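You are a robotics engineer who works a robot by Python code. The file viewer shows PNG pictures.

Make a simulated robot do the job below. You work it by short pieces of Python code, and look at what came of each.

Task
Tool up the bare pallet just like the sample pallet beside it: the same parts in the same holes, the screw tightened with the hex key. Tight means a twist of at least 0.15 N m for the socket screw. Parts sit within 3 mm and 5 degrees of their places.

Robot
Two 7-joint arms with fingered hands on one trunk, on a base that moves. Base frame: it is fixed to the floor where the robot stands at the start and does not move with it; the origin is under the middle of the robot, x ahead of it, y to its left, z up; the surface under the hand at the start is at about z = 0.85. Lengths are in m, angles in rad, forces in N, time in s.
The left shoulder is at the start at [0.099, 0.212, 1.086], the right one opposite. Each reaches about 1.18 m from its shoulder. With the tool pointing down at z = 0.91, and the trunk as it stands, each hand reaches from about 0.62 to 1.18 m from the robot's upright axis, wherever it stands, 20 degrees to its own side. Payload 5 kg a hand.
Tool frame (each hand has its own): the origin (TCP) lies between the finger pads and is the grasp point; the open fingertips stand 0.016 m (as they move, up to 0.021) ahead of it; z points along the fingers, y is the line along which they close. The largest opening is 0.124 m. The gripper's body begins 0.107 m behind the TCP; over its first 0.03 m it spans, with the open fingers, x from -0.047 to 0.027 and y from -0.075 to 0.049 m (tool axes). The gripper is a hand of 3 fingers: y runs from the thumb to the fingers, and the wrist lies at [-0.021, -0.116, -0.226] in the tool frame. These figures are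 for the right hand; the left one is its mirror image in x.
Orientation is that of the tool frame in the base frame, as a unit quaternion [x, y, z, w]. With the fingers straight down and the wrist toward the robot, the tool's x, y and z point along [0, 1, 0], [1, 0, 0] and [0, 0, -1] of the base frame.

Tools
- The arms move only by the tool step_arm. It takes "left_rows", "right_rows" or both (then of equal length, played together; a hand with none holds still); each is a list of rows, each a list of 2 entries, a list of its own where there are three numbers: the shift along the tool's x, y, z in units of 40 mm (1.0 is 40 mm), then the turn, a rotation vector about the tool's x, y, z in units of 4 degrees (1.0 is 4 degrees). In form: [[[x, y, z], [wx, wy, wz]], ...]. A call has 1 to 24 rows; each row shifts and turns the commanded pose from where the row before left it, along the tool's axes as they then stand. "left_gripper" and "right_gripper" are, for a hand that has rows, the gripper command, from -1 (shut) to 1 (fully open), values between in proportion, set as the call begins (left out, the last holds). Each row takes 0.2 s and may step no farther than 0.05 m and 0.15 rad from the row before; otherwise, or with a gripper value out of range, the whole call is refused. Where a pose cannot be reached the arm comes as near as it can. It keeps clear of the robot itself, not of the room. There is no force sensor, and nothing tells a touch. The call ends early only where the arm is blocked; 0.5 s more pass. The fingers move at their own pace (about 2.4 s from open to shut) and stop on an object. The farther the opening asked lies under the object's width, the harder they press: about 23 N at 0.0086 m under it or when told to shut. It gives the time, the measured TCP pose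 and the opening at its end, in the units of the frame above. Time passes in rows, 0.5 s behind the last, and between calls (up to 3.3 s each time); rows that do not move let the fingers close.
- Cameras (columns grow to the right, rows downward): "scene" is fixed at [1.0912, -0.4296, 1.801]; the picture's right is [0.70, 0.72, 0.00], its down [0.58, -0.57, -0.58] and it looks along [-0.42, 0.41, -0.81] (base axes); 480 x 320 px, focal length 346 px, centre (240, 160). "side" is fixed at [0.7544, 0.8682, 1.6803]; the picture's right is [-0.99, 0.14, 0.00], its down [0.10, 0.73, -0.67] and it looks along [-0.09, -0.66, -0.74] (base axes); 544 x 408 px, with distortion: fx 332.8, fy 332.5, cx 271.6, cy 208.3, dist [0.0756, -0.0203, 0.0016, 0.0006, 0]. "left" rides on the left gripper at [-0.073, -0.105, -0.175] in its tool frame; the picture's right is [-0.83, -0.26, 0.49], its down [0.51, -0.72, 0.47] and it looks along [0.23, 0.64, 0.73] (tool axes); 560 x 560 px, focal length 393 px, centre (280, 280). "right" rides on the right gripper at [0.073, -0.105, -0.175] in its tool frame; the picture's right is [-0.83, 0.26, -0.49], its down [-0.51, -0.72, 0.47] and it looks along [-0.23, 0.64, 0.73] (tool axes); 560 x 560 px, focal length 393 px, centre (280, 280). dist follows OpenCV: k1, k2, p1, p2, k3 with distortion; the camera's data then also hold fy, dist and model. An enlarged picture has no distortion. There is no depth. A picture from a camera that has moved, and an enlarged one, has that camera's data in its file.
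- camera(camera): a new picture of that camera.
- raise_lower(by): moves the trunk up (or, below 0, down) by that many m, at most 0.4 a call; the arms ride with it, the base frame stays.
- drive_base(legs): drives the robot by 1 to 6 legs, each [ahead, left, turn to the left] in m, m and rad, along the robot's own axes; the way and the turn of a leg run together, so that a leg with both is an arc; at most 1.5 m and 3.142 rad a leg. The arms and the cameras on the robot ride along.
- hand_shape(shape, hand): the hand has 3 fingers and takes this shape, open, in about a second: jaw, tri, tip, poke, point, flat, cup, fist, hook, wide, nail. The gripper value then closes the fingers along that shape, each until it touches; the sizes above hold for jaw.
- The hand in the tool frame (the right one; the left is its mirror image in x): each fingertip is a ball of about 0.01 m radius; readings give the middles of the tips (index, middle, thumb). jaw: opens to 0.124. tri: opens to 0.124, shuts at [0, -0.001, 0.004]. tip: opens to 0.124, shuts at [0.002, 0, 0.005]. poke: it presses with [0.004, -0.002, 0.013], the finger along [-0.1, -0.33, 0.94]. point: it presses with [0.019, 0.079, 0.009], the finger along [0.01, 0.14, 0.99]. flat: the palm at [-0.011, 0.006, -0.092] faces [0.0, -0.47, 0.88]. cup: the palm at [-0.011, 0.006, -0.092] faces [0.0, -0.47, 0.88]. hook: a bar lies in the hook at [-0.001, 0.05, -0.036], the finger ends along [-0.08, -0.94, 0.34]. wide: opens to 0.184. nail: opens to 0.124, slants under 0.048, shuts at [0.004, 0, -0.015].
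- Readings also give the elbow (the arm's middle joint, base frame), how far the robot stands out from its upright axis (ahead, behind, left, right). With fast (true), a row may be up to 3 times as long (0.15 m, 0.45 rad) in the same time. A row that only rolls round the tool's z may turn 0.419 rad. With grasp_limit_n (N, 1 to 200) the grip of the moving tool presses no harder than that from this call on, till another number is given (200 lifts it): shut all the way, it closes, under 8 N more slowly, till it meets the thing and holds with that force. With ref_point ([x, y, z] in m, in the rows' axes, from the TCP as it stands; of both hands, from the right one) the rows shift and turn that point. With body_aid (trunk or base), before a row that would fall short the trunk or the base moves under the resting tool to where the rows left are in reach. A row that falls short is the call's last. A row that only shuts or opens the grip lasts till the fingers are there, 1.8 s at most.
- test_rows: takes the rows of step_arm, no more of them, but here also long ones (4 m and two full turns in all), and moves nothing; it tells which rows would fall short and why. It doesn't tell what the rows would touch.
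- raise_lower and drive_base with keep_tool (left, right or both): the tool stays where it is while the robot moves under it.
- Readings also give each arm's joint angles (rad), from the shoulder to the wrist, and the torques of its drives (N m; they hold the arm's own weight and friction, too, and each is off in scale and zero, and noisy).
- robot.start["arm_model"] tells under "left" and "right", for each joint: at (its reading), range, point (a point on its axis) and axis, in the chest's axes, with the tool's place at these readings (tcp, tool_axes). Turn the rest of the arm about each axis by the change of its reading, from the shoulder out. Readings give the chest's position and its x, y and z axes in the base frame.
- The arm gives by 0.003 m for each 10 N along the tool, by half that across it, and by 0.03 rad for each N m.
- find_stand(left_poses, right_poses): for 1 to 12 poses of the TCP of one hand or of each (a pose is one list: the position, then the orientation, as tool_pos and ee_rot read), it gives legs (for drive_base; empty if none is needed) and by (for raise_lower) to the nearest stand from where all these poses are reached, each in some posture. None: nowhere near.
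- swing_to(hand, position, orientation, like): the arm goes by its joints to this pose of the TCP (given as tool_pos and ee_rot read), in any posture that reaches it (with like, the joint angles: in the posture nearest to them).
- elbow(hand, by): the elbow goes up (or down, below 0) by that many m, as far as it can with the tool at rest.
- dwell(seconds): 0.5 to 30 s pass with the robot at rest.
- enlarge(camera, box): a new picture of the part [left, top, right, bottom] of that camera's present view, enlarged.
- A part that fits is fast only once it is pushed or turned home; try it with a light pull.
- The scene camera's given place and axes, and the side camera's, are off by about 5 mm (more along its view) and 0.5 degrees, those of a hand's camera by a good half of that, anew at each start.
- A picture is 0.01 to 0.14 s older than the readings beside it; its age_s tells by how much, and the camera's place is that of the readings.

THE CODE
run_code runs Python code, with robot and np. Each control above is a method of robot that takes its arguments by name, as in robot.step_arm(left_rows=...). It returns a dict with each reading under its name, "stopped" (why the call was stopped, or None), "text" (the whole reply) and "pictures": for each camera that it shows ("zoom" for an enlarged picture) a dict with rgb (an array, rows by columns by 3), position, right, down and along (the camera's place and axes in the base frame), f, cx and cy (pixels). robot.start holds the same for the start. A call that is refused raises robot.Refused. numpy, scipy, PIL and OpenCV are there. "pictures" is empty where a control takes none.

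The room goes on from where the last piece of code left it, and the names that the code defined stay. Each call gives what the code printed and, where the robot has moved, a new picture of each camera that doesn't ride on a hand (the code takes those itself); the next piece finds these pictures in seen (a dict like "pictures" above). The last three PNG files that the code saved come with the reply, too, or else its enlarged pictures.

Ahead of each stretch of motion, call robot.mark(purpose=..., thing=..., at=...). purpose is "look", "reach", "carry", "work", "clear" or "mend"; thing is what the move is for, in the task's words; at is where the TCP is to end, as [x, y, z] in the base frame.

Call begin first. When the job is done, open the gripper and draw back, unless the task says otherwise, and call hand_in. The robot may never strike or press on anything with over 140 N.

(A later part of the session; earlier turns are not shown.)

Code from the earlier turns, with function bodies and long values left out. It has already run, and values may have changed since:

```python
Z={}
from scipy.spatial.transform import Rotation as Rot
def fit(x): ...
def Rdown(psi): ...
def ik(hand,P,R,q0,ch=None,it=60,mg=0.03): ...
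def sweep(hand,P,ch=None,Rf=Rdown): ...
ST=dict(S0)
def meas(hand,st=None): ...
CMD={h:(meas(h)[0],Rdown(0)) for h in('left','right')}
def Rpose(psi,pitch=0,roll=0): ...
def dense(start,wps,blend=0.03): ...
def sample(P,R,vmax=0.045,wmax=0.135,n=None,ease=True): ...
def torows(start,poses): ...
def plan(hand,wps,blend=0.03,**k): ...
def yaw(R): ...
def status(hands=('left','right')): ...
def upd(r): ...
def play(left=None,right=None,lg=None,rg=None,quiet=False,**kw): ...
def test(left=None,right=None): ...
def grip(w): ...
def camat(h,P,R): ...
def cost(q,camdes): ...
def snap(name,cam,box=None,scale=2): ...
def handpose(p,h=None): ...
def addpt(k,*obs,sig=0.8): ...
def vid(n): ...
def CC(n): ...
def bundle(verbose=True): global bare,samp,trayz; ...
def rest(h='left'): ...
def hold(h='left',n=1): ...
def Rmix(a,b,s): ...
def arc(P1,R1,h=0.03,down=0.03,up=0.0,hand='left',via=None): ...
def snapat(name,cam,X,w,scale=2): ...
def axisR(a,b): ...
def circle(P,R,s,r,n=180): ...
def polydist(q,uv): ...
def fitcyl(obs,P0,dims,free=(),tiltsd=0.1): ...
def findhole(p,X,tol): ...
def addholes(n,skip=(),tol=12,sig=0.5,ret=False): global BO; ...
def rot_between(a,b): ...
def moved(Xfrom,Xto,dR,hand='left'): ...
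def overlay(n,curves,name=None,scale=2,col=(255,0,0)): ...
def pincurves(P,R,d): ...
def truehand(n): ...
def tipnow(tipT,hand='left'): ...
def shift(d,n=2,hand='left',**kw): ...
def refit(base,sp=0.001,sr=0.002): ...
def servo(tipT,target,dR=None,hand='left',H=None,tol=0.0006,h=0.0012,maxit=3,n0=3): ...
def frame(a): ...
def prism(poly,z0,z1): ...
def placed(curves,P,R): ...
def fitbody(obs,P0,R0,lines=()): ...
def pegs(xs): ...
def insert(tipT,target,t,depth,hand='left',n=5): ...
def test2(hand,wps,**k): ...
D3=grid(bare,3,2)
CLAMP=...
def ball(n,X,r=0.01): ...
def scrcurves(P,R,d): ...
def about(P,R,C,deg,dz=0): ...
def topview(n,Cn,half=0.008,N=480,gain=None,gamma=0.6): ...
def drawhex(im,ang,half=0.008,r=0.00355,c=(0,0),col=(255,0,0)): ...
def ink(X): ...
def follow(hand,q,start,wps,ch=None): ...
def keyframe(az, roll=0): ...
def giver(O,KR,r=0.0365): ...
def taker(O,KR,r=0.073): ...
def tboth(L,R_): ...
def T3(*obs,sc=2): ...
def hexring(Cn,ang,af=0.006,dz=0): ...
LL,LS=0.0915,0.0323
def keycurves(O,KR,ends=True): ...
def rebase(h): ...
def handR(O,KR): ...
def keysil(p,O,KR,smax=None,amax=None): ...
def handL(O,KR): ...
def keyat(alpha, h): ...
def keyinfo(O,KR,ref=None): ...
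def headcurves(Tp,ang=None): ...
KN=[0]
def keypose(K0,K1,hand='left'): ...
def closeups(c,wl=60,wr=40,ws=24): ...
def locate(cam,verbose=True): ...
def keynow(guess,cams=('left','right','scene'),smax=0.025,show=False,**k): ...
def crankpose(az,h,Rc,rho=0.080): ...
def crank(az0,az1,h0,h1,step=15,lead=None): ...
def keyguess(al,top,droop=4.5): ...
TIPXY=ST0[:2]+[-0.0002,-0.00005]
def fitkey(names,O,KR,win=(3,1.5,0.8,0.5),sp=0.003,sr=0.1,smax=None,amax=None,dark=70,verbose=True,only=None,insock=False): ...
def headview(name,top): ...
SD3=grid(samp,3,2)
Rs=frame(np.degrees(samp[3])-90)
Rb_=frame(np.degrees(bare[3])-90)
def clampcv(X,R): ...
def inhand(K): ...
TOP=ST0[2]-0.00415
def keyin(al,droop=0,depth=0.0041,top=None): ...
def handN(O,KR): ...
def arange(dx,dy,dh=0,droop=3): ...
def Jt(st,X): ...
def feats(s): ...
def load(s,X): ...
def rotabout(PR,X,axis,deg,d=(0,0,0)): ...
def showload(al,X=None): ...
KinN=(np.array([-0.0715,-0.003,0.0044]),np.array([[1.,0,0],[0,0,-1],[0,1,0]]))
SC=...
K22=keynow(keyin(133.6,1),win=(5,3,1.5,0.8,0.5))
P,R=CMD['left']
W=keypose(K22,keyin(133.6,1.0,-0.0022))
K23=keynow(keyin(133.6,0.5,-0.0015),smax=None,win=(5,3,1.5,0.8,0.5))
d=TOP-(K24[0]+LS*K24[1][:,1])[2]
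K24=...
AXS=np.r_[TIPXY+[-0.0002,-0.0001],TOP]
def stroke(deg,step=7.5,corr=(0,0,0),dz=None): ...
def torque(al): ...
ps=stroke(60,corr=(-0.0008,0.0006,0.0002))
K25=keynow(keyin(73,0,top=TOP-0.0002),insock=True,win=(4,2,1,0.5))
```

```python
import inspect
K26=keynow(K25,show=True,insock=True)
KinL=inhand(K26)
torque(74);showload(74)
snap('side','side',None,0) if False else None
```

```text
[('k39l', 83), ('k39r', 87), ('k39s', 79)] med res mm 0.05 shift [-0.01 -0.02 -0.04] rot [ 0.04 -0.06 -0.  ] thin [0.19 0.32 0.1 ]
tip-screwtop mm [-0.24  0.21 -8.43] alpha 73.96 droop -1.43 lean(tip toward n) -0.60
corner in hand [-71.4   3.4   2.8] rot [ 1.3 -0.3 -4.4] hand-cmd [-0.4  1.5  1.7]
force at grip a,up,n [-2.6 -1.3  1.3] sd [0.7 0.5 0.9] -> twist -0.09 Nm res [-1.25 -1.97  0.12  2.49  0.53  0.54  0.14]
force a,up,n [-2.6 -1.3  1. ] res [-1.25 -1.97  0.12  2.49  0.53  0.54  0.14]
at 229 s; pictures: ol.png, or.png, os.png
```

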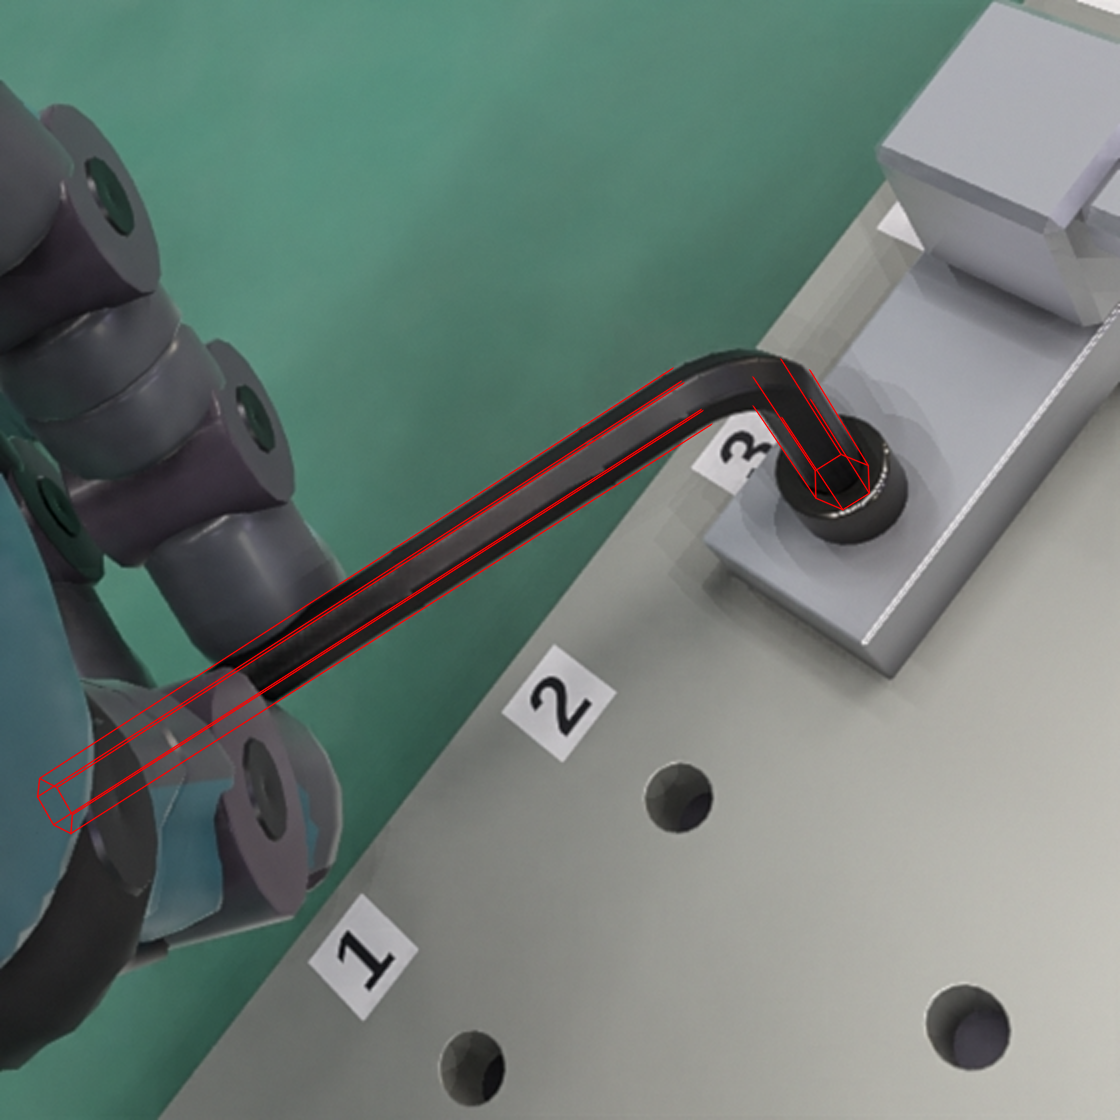

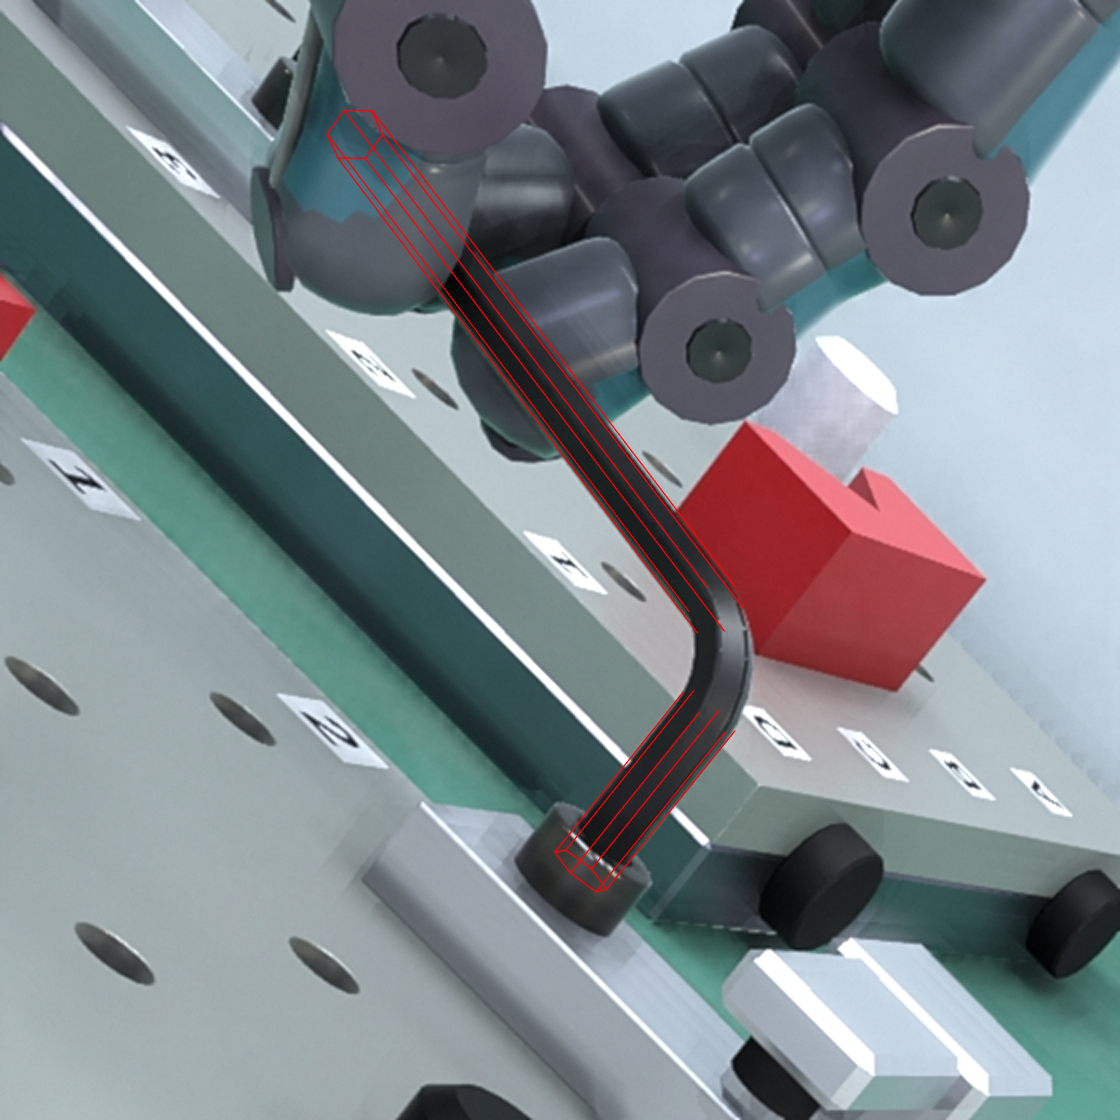

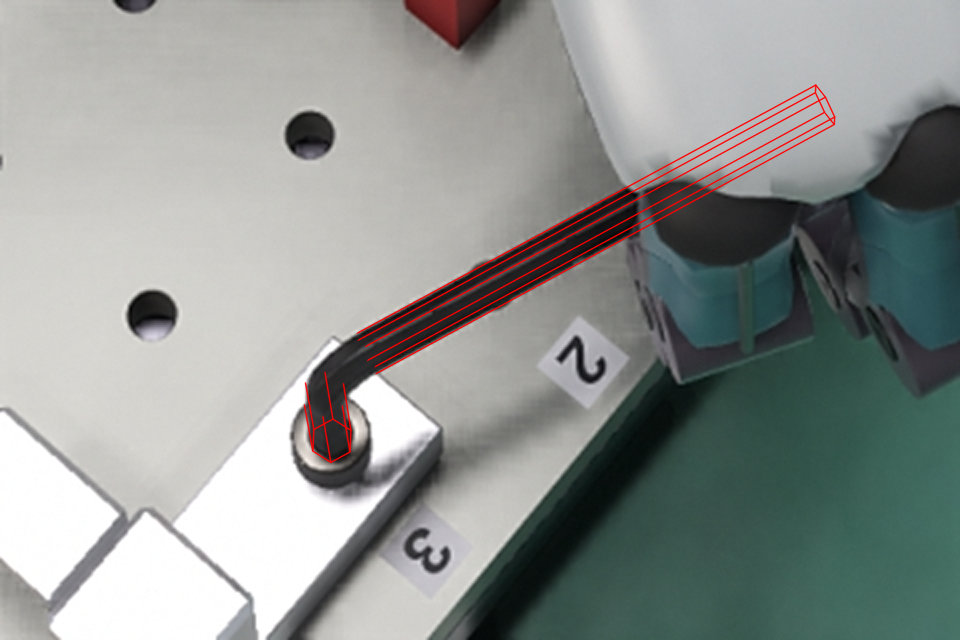

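```python
def turned(K,deg):
    dR=Rot.from_rotvec([0,0,-np.radians(deg)]).as_matrix();c=np.r_[TIPXY,0]
    return c+dR@(K[0]-c)-[0,0,0.00125*deg/360],dR@K[1]
ps=stroke(30,step=6,corr=0.0003*keyframe(55,90)[:,0])
robot.mark(purpose='work',thing='socket screw',at=ps[-1][0].tolist())
play(left=ps)
torque(44)
K27=keynow(turned(K26,30),show=True,insock=True);KinL=inhand(K27)
```

```text
left [ 0.928  -0.2074  0.9296] psi -50.0 err mm [1.3 0.  0.8] deg [-0.16  0.21  0.27] grip 0.0006
   tips [[-8.0, 9.0, 4.5], [15.8, 7.8, 4.7], [0.7, -12.2, 3.8]] q [2.409, 0.284, -1.698, 1.587, 1.417, -0.897, 0.536]
force at grip a,up,n [-3.4 -1.   0. ] sd [0.7 0.6 0.8] -> twist -0.00 Nm res [-1.13 -3.2   0.51  1.38  0.66  0.32  0.13]
[('k40l', 78), ('k40r', 46), ('k40s', 59)] med res mm 0.04 shift [ 0.26 -0.11 -0.07] rot [-0.13  0.36 -0.06] thin [0.2  0.11 0.12]
tip-screwtop mm [-0.05  0.01 -8.61] alpha 43.90 droop -1.07 lean(tip toward n) -0.44
corner in hand [-70.6   2.6   3.3] rot [ 1.8 -0.3 -4.1] hand-cmd [0.1 0.5 1.8]
at 230 s; pictures: scene, side, ol.png, or.png, os.png
```

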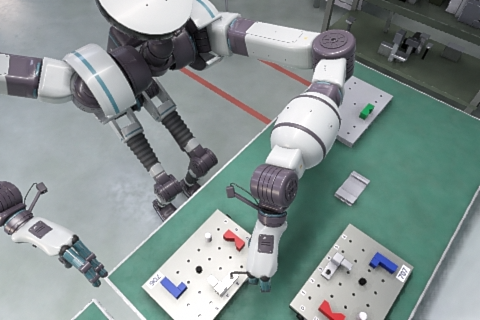

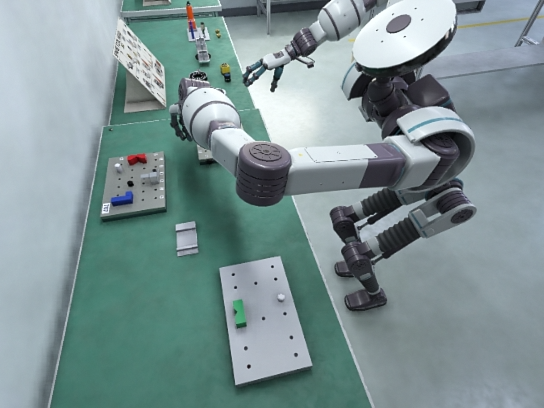

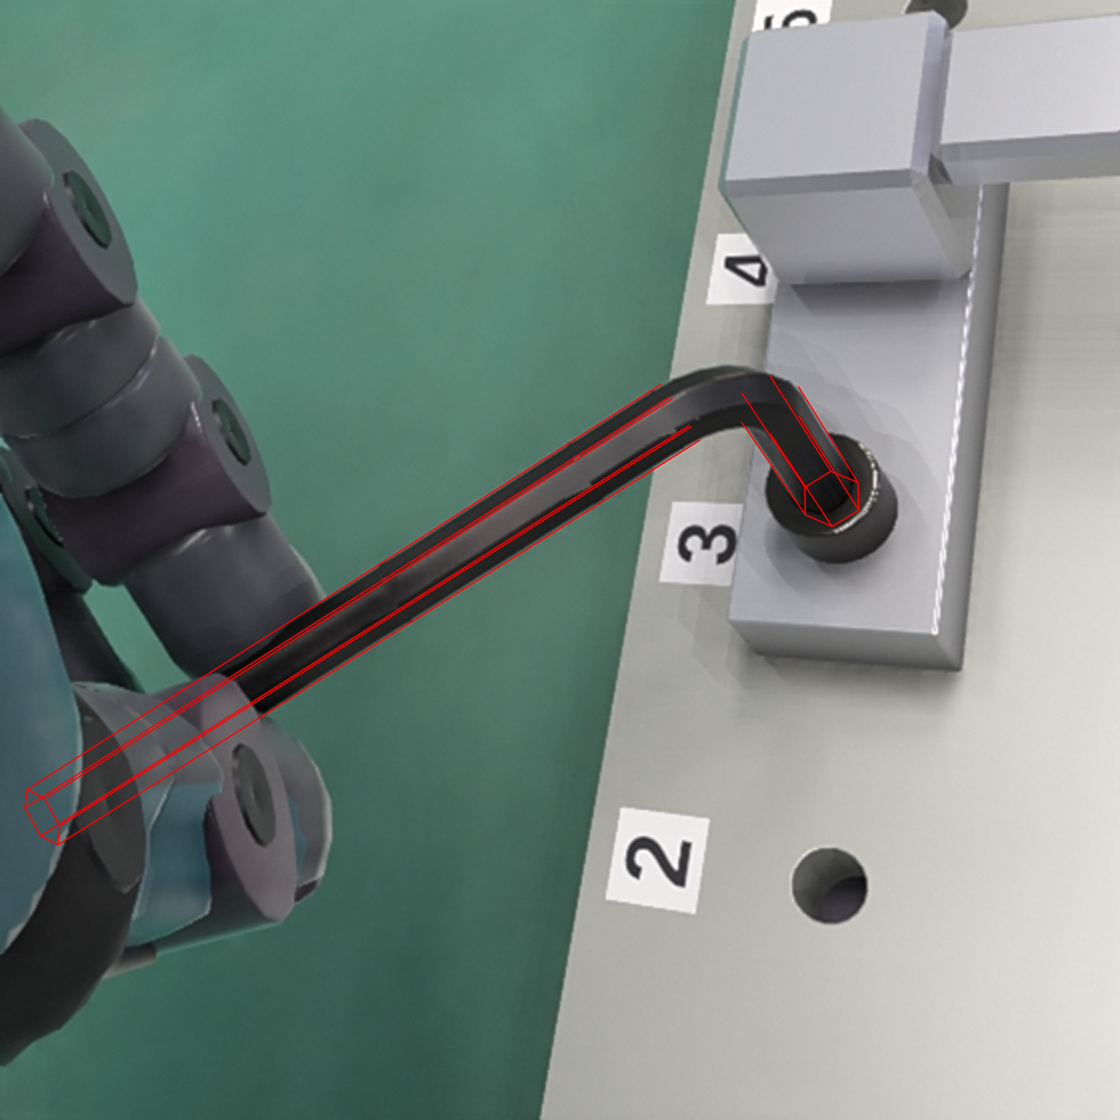

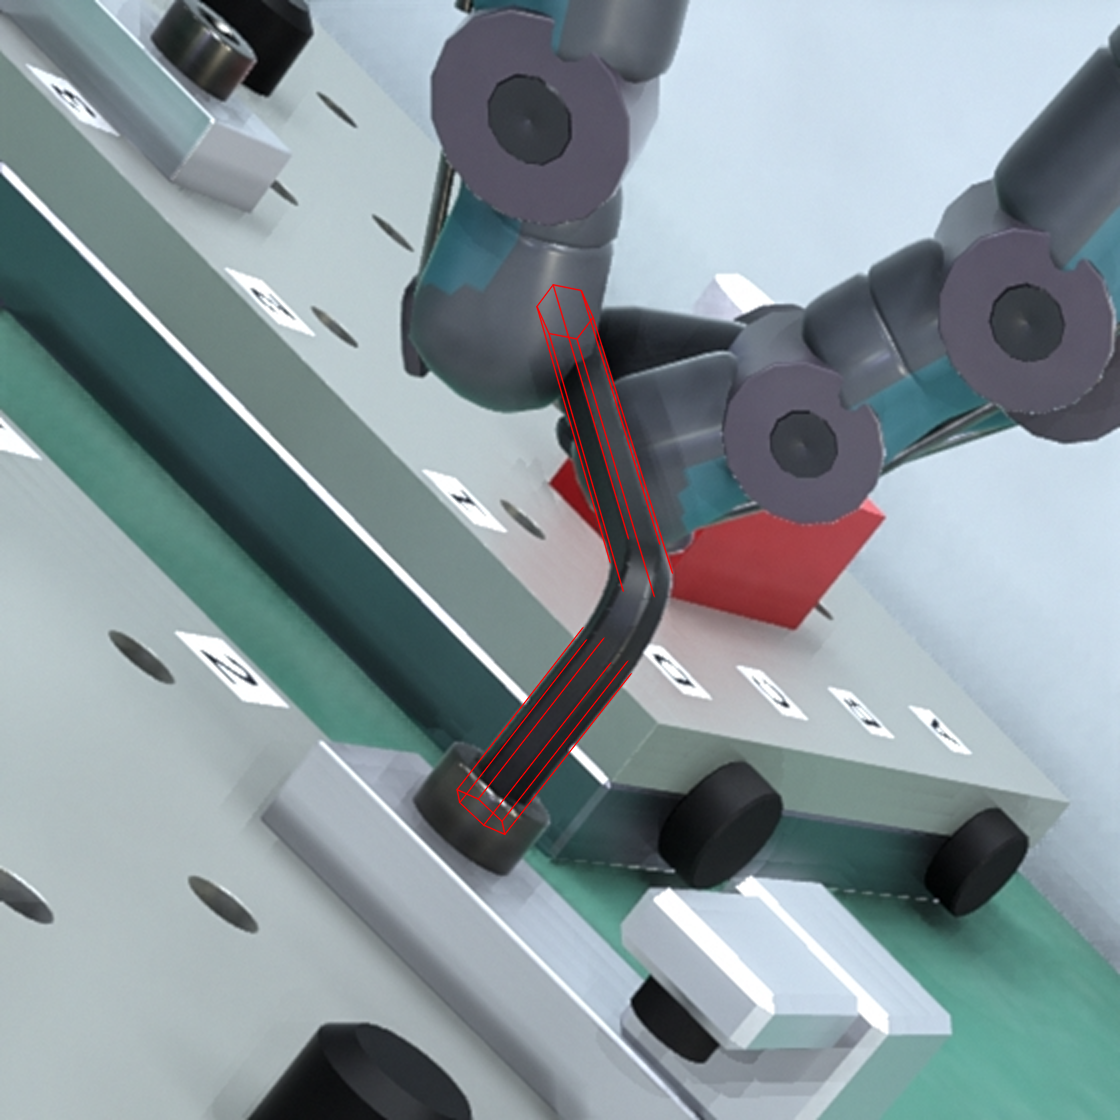

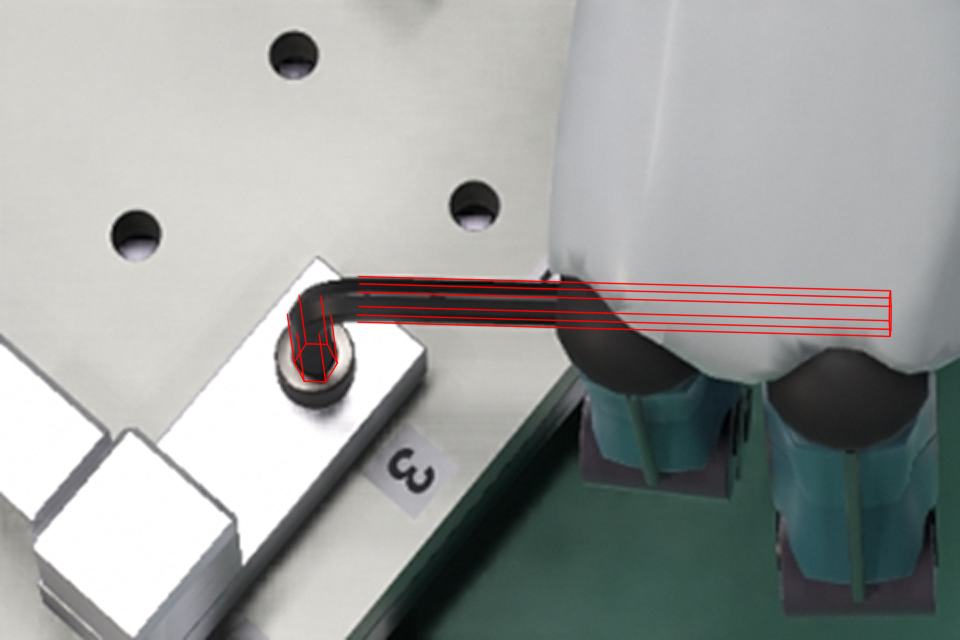

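```python
Kc=K27;alc=43.9
robot.mark(purpose='work',thing='socket screw',at=stroke(45)[-1][0].tolist())
for i in range(5):
    ps=stroke(9,step=9,corr=0.0002*keyframe(alc-5,90)[:,0])
    r=play(left=ps,quiet=True);alc-=9
    t=torque(alc)
    Kc=keynow(turned(Kc,9),insock=True);a=Kc[1][:,0];alm=np.degrees(np.arctan2(a[1],a[0]))
    print('--- cmd %.1f meas %.1f lag %.2f twist %.2f'%(alc,alm,alm-alc,t))
    if t>0.2 or alm-alc>1.2 or r.get('stopped'):break
status(['left']);KinL=inhand(Kc)
for c in 'lrs':overlay('k%d%s'%(KN[0],c),keycurves(*Kc),name='o'+c)
```

```text
force at grip a,up,n [-4.6 -2.7 -0.7] sd [0.6 0.6 0.8] -> twist 0.05 Nm res [-2.83 -2.34 -1.05  4.19  0.99  0.29  0.28]
[('k41l', 78), ('k41r', 35), ('k41s', 50)] med res mm 0.03 shift [-0.03 -0.03 -0.01] rot [-0.04 -0.13 -0.18] thin [0.2  0.19 0.13]
tip-screwtop mm [-0.   -0.06 -8.65] alpha 34.72 droop -1.16 lean(tip toward n) -0.55
--- cmd 34.9 meas 34.7 lag -0.18 twist 0.05
force at grip a,up,n [-4.3 -0.4  0.4] sd [0.5 0.6 0.8] -> twist -0.03 Nm res [-1.02 -2.55  0.2   2.7   0.99 -0.03  0.22]
[('k42l', 77), ('k42r', 41), ('k42s', 39)] med res mm 0.03 shift [0.13 0.06 0.02] rot [ 0.11  0.4  -0.05] thin [0.18 0.08 0.13]
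tip-screwtop mm [-0.1   0.02 -8.66] alpha 25.67 droop -0.85 lean(tip toward n) -0.28
--- cmd 25.9 meas 25.7 lag -0.23 twist -0.03
force at grip a,up,n [-4.2 -2.3 -0.7] sd [0.5 0.6 0.8] -> twist 0.05 Nm res [-1.33 -3.02 -1.58  4.32  0.79 -0.27  0.24]
[('k43l', 81), ('k43r', 38), ('k43s', 23)] med res mm 0.04 shift [-0.02  0.15  0.09] rot [-0.17  0.22 -0.73] thin [0.17 0.22 0.11]
tip-screwtop mm [-0.24  0.05 -8.6 ] alpha 15.94 droop -0.59 lean(tip toward n) -0.38
--- cmd 16.9 meas 15.9 lag -0.96 twist 0.05
force at grip a,up,n [-1.2 -0.9 -1.2] sd [0.5 0.5 0.7] -> twist 0.08 Nm res [-0.62 -1.52 -0.27  0.82  0.19  0.04  0.24]
[('k44l', 83), ('k44r', 51), ('k44s', 13)] med res mm 0.06 shift [1.3  0.26 0.39] rot [-0.75  2.99 -2.26] thin [ 0.13  0.26 -0.1 ]
tip-screwtop mm [-0.63 -0.09 -8.21] alpha 4.67 droop 2.47 lean(tip toward n) -0.83
--- cmd 7.9 meas 4.7 lag -3.23 twist 0.08
force at grip a,up,n [-0.2 -1.6 -0.8] sd [0.4 0.5 0.7] -> twist 0.06 Nm res [-1.18 -0.04 -0.98  2.03 -0.04  0.04  0.12]
[('k45l', 68), ('k45r', 62), ('k45s', 7)] med res mm 0.06 shift [1.01 0.47 0.35] rot [-0.88  1.93 -0.67] thin [ 0.11  0.23 -0.19]
tip-screwtop mm [-0.71 -0.03 -7.82] alpha -5.06 droop 4.32 lean(tip toward n) -1.87
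--- cmd -1.1 meas -5.1 lag -3.96 twist 0.06
left [ 0.9457 -0.2584  0.9285] psi -95.4 err mm [ 0.2 -0.6 -0.2] deg [-0.09  0.1  -0.11] grip 0.0003
   tips [[-8.0, 9.0, 4.5], [15.8, 7.8, 4.7], [0.7, -12.2, 3.8]] q [2.217, 0.105, -1.447, 1.147, 1.93, -1.127, -0.698]
corner in hand [-68.8   0.5   0.9] rot [ 0.5 -6.  -0.5] hand-cmd [-0.1 -1.2  0.4]
at 235 s; pictures: scene, side, ol.png, or.png, os.png
```

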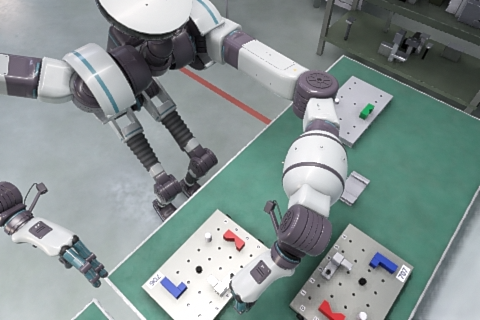

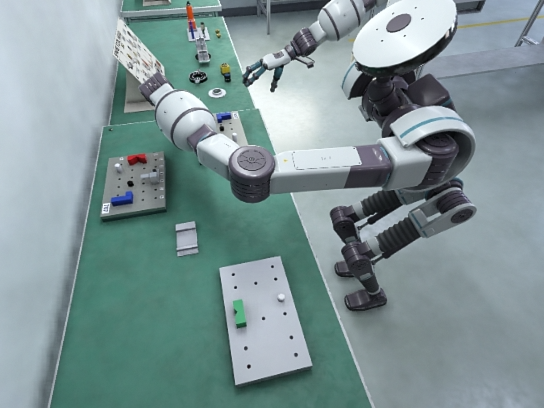

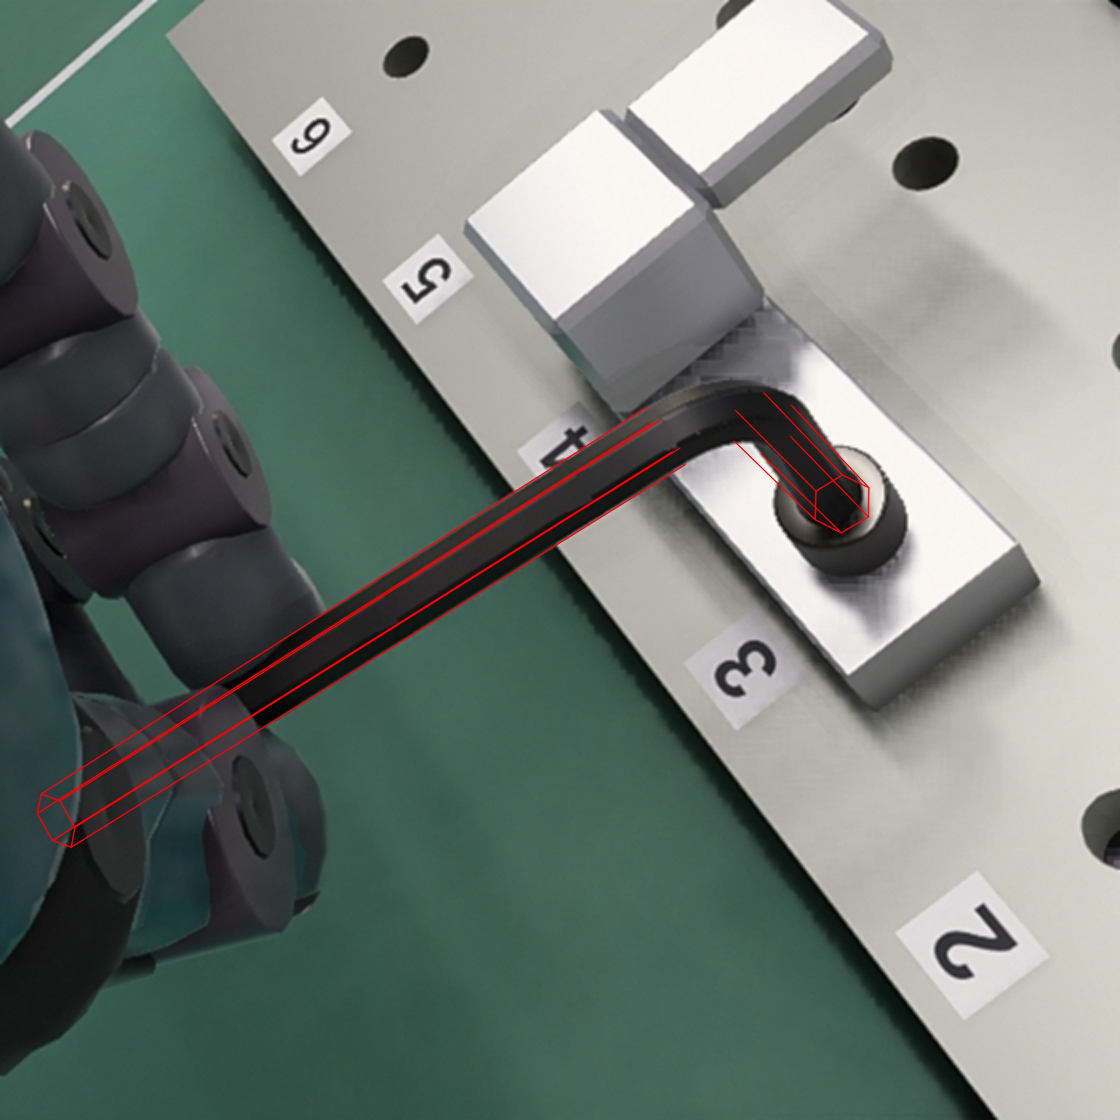

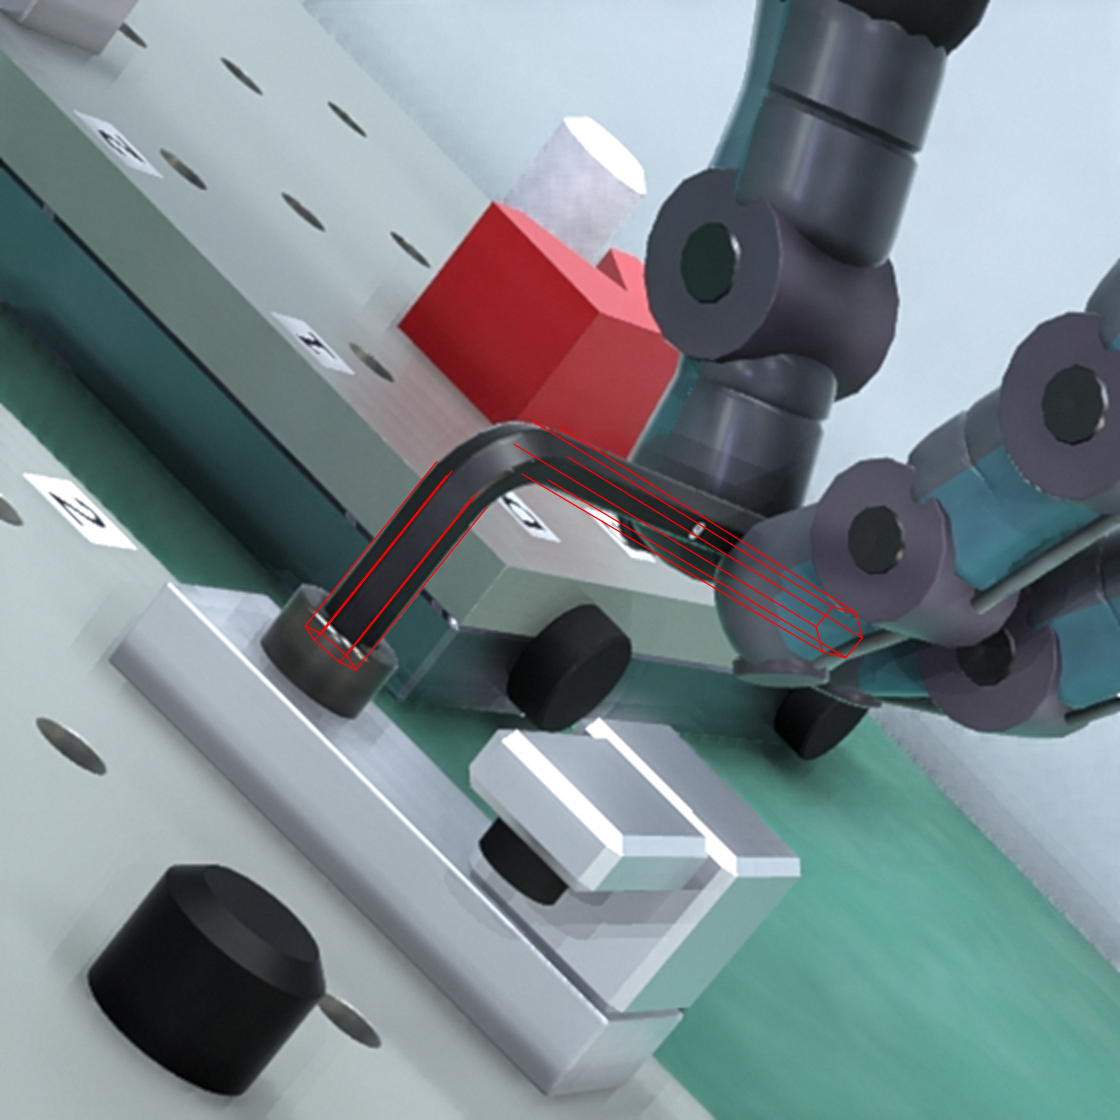

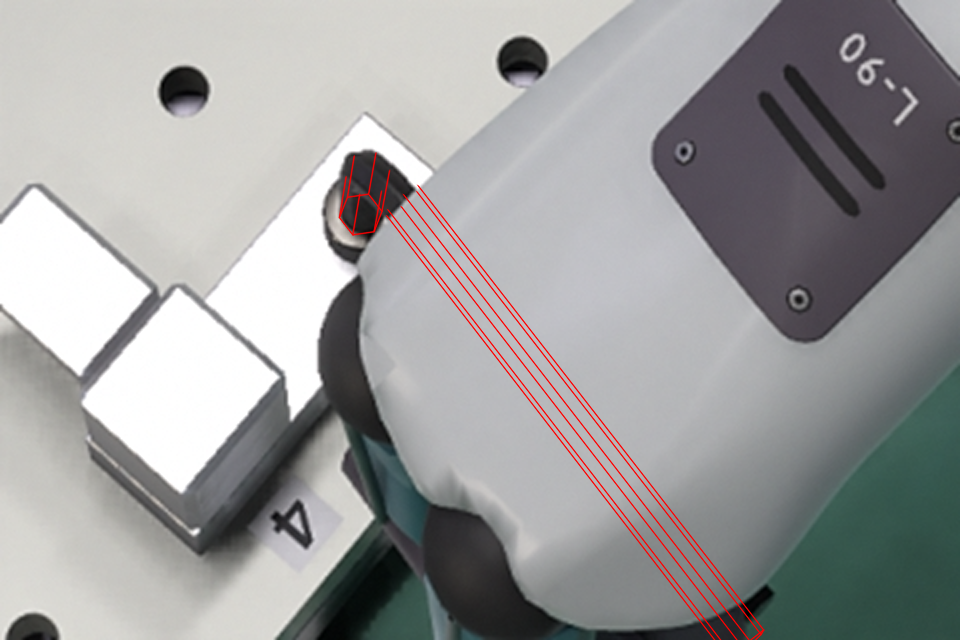

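```python
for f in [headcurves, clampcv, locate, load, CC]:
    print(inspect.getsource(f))
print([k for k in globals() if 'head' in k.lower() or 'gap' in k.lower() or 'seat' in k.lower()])
snapat('hd','right',np.r_[TIPXY,TOP-0.003],28,2)
print(Z['hd']['rgb'].shape, Z['hd']['f'])
```

```text
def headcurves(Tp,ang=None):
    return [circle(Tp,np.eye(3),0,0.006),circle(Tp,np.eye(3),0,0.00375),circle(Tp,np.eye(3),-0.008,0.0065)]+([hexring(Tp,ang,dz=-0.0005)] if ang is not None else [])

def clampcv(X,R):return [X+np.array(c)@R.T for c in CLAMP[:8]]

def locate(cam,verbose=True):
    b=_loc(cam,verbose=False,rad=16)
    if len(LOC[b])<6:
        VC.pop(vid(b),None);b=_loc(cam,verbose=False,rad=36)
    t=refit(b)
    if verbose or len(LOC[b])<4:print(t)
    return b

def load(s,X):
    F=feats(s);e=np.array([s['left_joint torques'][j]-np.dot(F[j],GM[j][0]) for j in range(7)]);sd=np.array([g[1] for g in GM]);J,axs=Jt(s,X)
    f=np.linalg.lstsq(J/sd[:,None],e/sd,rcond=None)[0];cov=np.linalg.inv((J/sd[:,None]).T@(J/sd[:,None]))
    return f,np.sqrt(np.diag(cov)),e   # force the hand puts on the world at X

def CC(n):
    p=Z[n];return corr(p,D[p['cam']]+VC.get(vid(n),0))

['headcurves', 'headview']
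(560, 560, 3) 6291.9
at 235 s; pictures: hd.png
```

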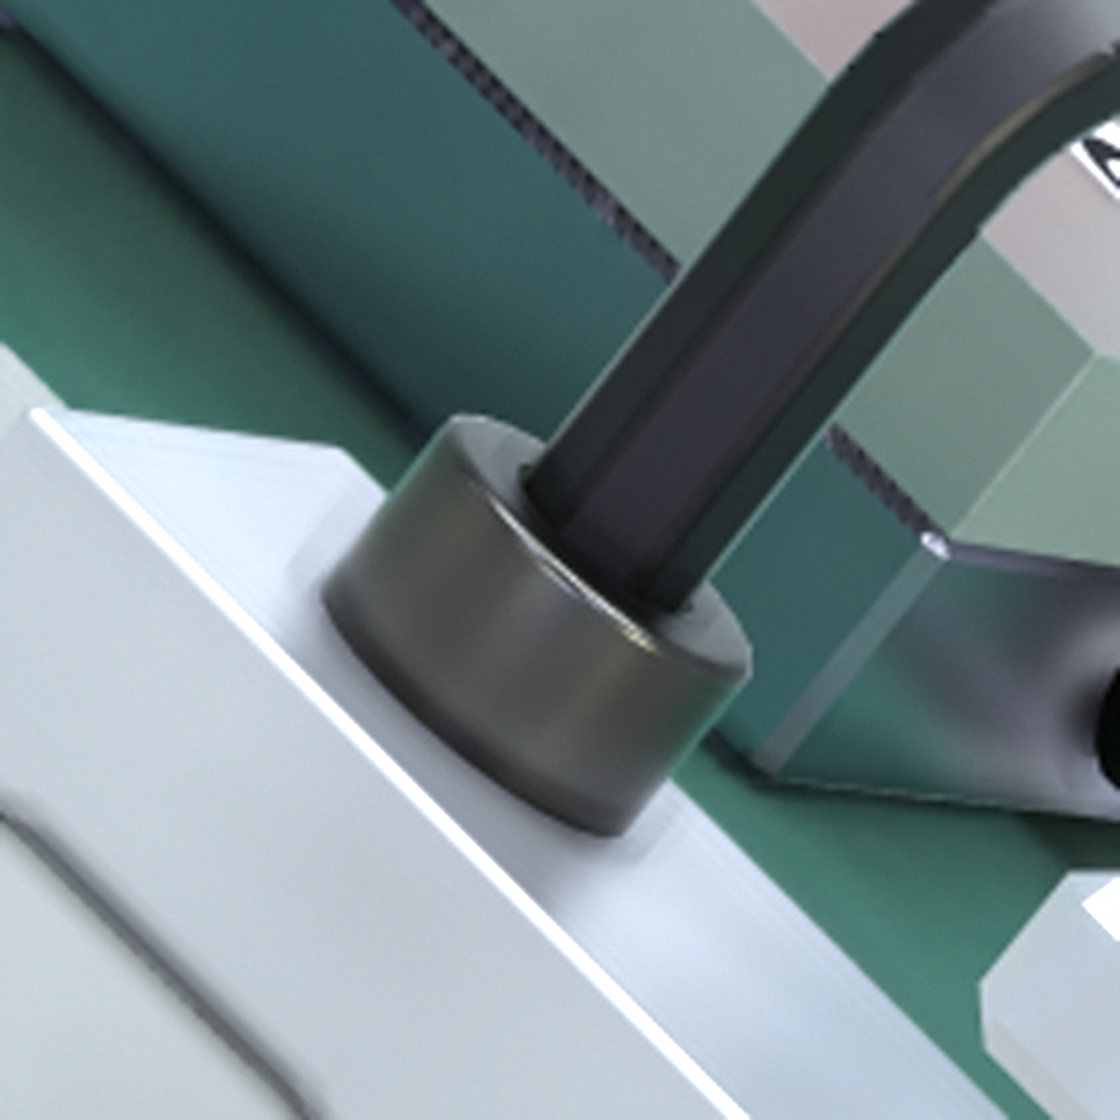

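```python
print(KinN[0]*1000,Rot.from_matrix(KinN[1]@np.array([[1,0,0],[0,0,-1],[0,1,0]]).T).as_rotvec(degrees=True))
keep=CMD['left'];P,R=keep
Pn=P+[0,0,-0.0062]+0.0012*R[:,0]
CMD['left']=(Pn,R);ps=stroke(40,step=5);CMD['left']=keep
print(robot.test_rows(left_rows=torows(CMD['left'],[(Pn,R)]+ps))['text'])
print('D3',D3,Rb_);print([np.round(np.array(c)*1000,1).tolist() for c in CLAMP])
```

```text
[-71.5  -3.    4.4] [0. 0. 0.]
every row is in reach
left fingertips at the last pose, as now bent (base frame): [[0.915, -0.305, 0.92], [0.932, -0.321, 0.921], [0.936, -0.297, 0.919]]
D3 [ 0.875  -0.2539  0.8773] [[ 0.0996  0.995   0.    ]
 [-0.995   0.0996 -0.    ]
 [-0.      0.      1.    ]]
[[[-14.0, -12.0, 0.0], [54.0, -12.0, 0.0], [54.0, 12.0, 0.0], [-14.0, 12.0, 0.0], [-14.0, -12.0, 0.0]], [[-14.0, -12.0, 12.0], [54.0, -12.0, 12.0], [54.0, 12.0, 12.0], [-14.0, 12.0, 12.0], [-14.0, -12.0, 12.0]], [[-14.0, -12.0, 0.0], [-14.0, -12.0, 12.0]], [[54.0, -12.0, 0.0], [54.0, -12.0, 12.0]], [[54.0, 12.0, 0.0], [54.0, 12.0, 12.0]], [[-14.0, 12.0, 0.0], [-14.0, 12.0, 12.0]], [[30.0, -12.0, 12.0], [54.0, -12.0, 12.0], [54.0, 12.0, 12.0], [30.0, 12.0, 12.0], [30.0, -12.0, 12.0]], [[30.0, -12.0, 36.0], [54.0, -12.0, 36.0], [54.0, 12.0, 36.0], [30.0, 12.0, 36.0], [30.0, -12.0, 36.0]], [[30.0, -12.0, 12.0], [30.0, -12.0, 36.0]], [[54.0, -12.0, 12.0], [54.0, -12.0, 36.0]], [[54.0, 12.0, 12.0], [54.0, 12.0, 36.0]], [[30.0, 12.0, 12.0], [30.0, 12.0, 36.0]], [[4.5, 0.0, 12.0], [4.4, 0.7, 12.0], [4.3, 1.4, 12.0], [4.0, 2.0, 12.0], [3.6, 2.6, 12.0], [3.2, 3.2, 12.0], [2.6, 3.6, 12.0], [2.0, 4.0, 12.0], [1.4, 4.3, 12.0], [0.7, 4.4, 12.0], [0.0, 4.5, 12.0], [-0.7, 4.4, 12.0], [-1.4, 4.3, 12.0], [-2.0, 4.0, 12.0], [-2.6, 3.6, 12.0], [-3.2, 3.2, 12.0], [-3.6, 2.6, 12.0], [-4.0, 2.0, 12.0], [-4.3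, 1.4, 12.0], [-4.4, 0.7, 12.0], [-4.5, 0.0, 12.0], [-4.4, -0.7, 12.0], [-4.3, -1.4, 12.0], [-4.0, -2.0, 12.0], [-3.6, -2.6, 12.0], [-3.2, -3.2, 12.0], [-2.6, -3.6, 12.0], [-2.0, -4.0, 12.0], [-1.4, -4.3, 12.0], [-0.7, -4.4, 12.0], [-0.0, -4.5, 12.0], [0.7, -4.4, 12.0], [1.4, -4.3, 12.0], [2.0, -4.0, 12.0], [2.6, -3.6, 12.0], [3.2, -3.2, 12.0], [3.6, -2.6, 12.0], [4.0, -2.0, 12.0], [4.3, -1.4, 12.0], [4.4, -0.7, 12.0], [4.5, -0.0, 12.0]]]
at 235 s; pictures: scene, side
```

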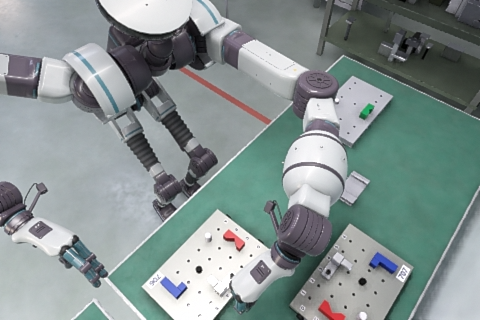

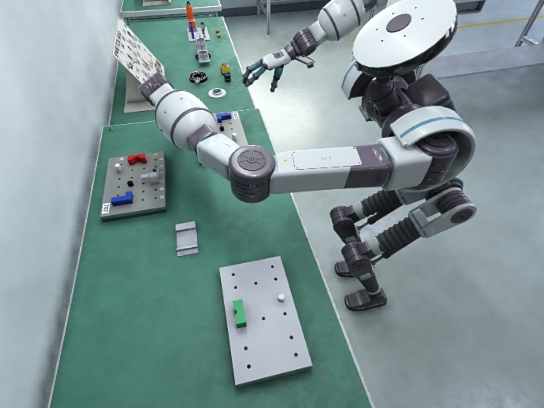

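```python
P,R=CMD['left']
Pn=P+[0,0,-0.0060]+0.0012*R[:,0]+0.001*R[:,1]
robot.mark(purpose='work',thing='hex key',at=Pn.tolist())
play(left=[(P,R),(P+0.3*(Pn-P),R),(P+0.8*(Pn-P),R),(Pn,R)],lg=grip(0.010),quiet=True)
Kc=keynow(Kc,insock=True,cams=('left','right'));inhand(Kc);status(['left'])
for c in 'lr':overlay('k%d%s'%(KN[0],c),keycurves(*Kc),name='o'+c)
```

```text
[('k46l', 89), ('k46r', 46)] med res mm 0.05 shift [-0.57 -0.68 -0.37] rot [ 1.49 -1.32  2.47] thin [0.12 0.31]
tip-screwtop mm [-0.52  0.04 -8.25] alpha -2.50 droop 3.10 lean(tip toward n) -0.29
corner in hand [-69.8   0.7  -4.3] rot [ 1.9 -4.8 -2.8] hand-cmd [-0.5 -0.8  0.9]
left [ 0.9468 -0.2584  0.9237] psi -95.2 err mm [0.2 0.5 1. ] deg [-0.11 -0.12  0.13] grip 0.0124
   tips [[-7.5, 14.5, 4.7], [15.1, 15.9, 4.7], [0.1, -16.1, 3.2]] q [2.21, 0.103, -1.447, 1.145, 1.923, -1.121, -0.698]
at 237 s; pictures: scene, side, ol.png, or.png
```

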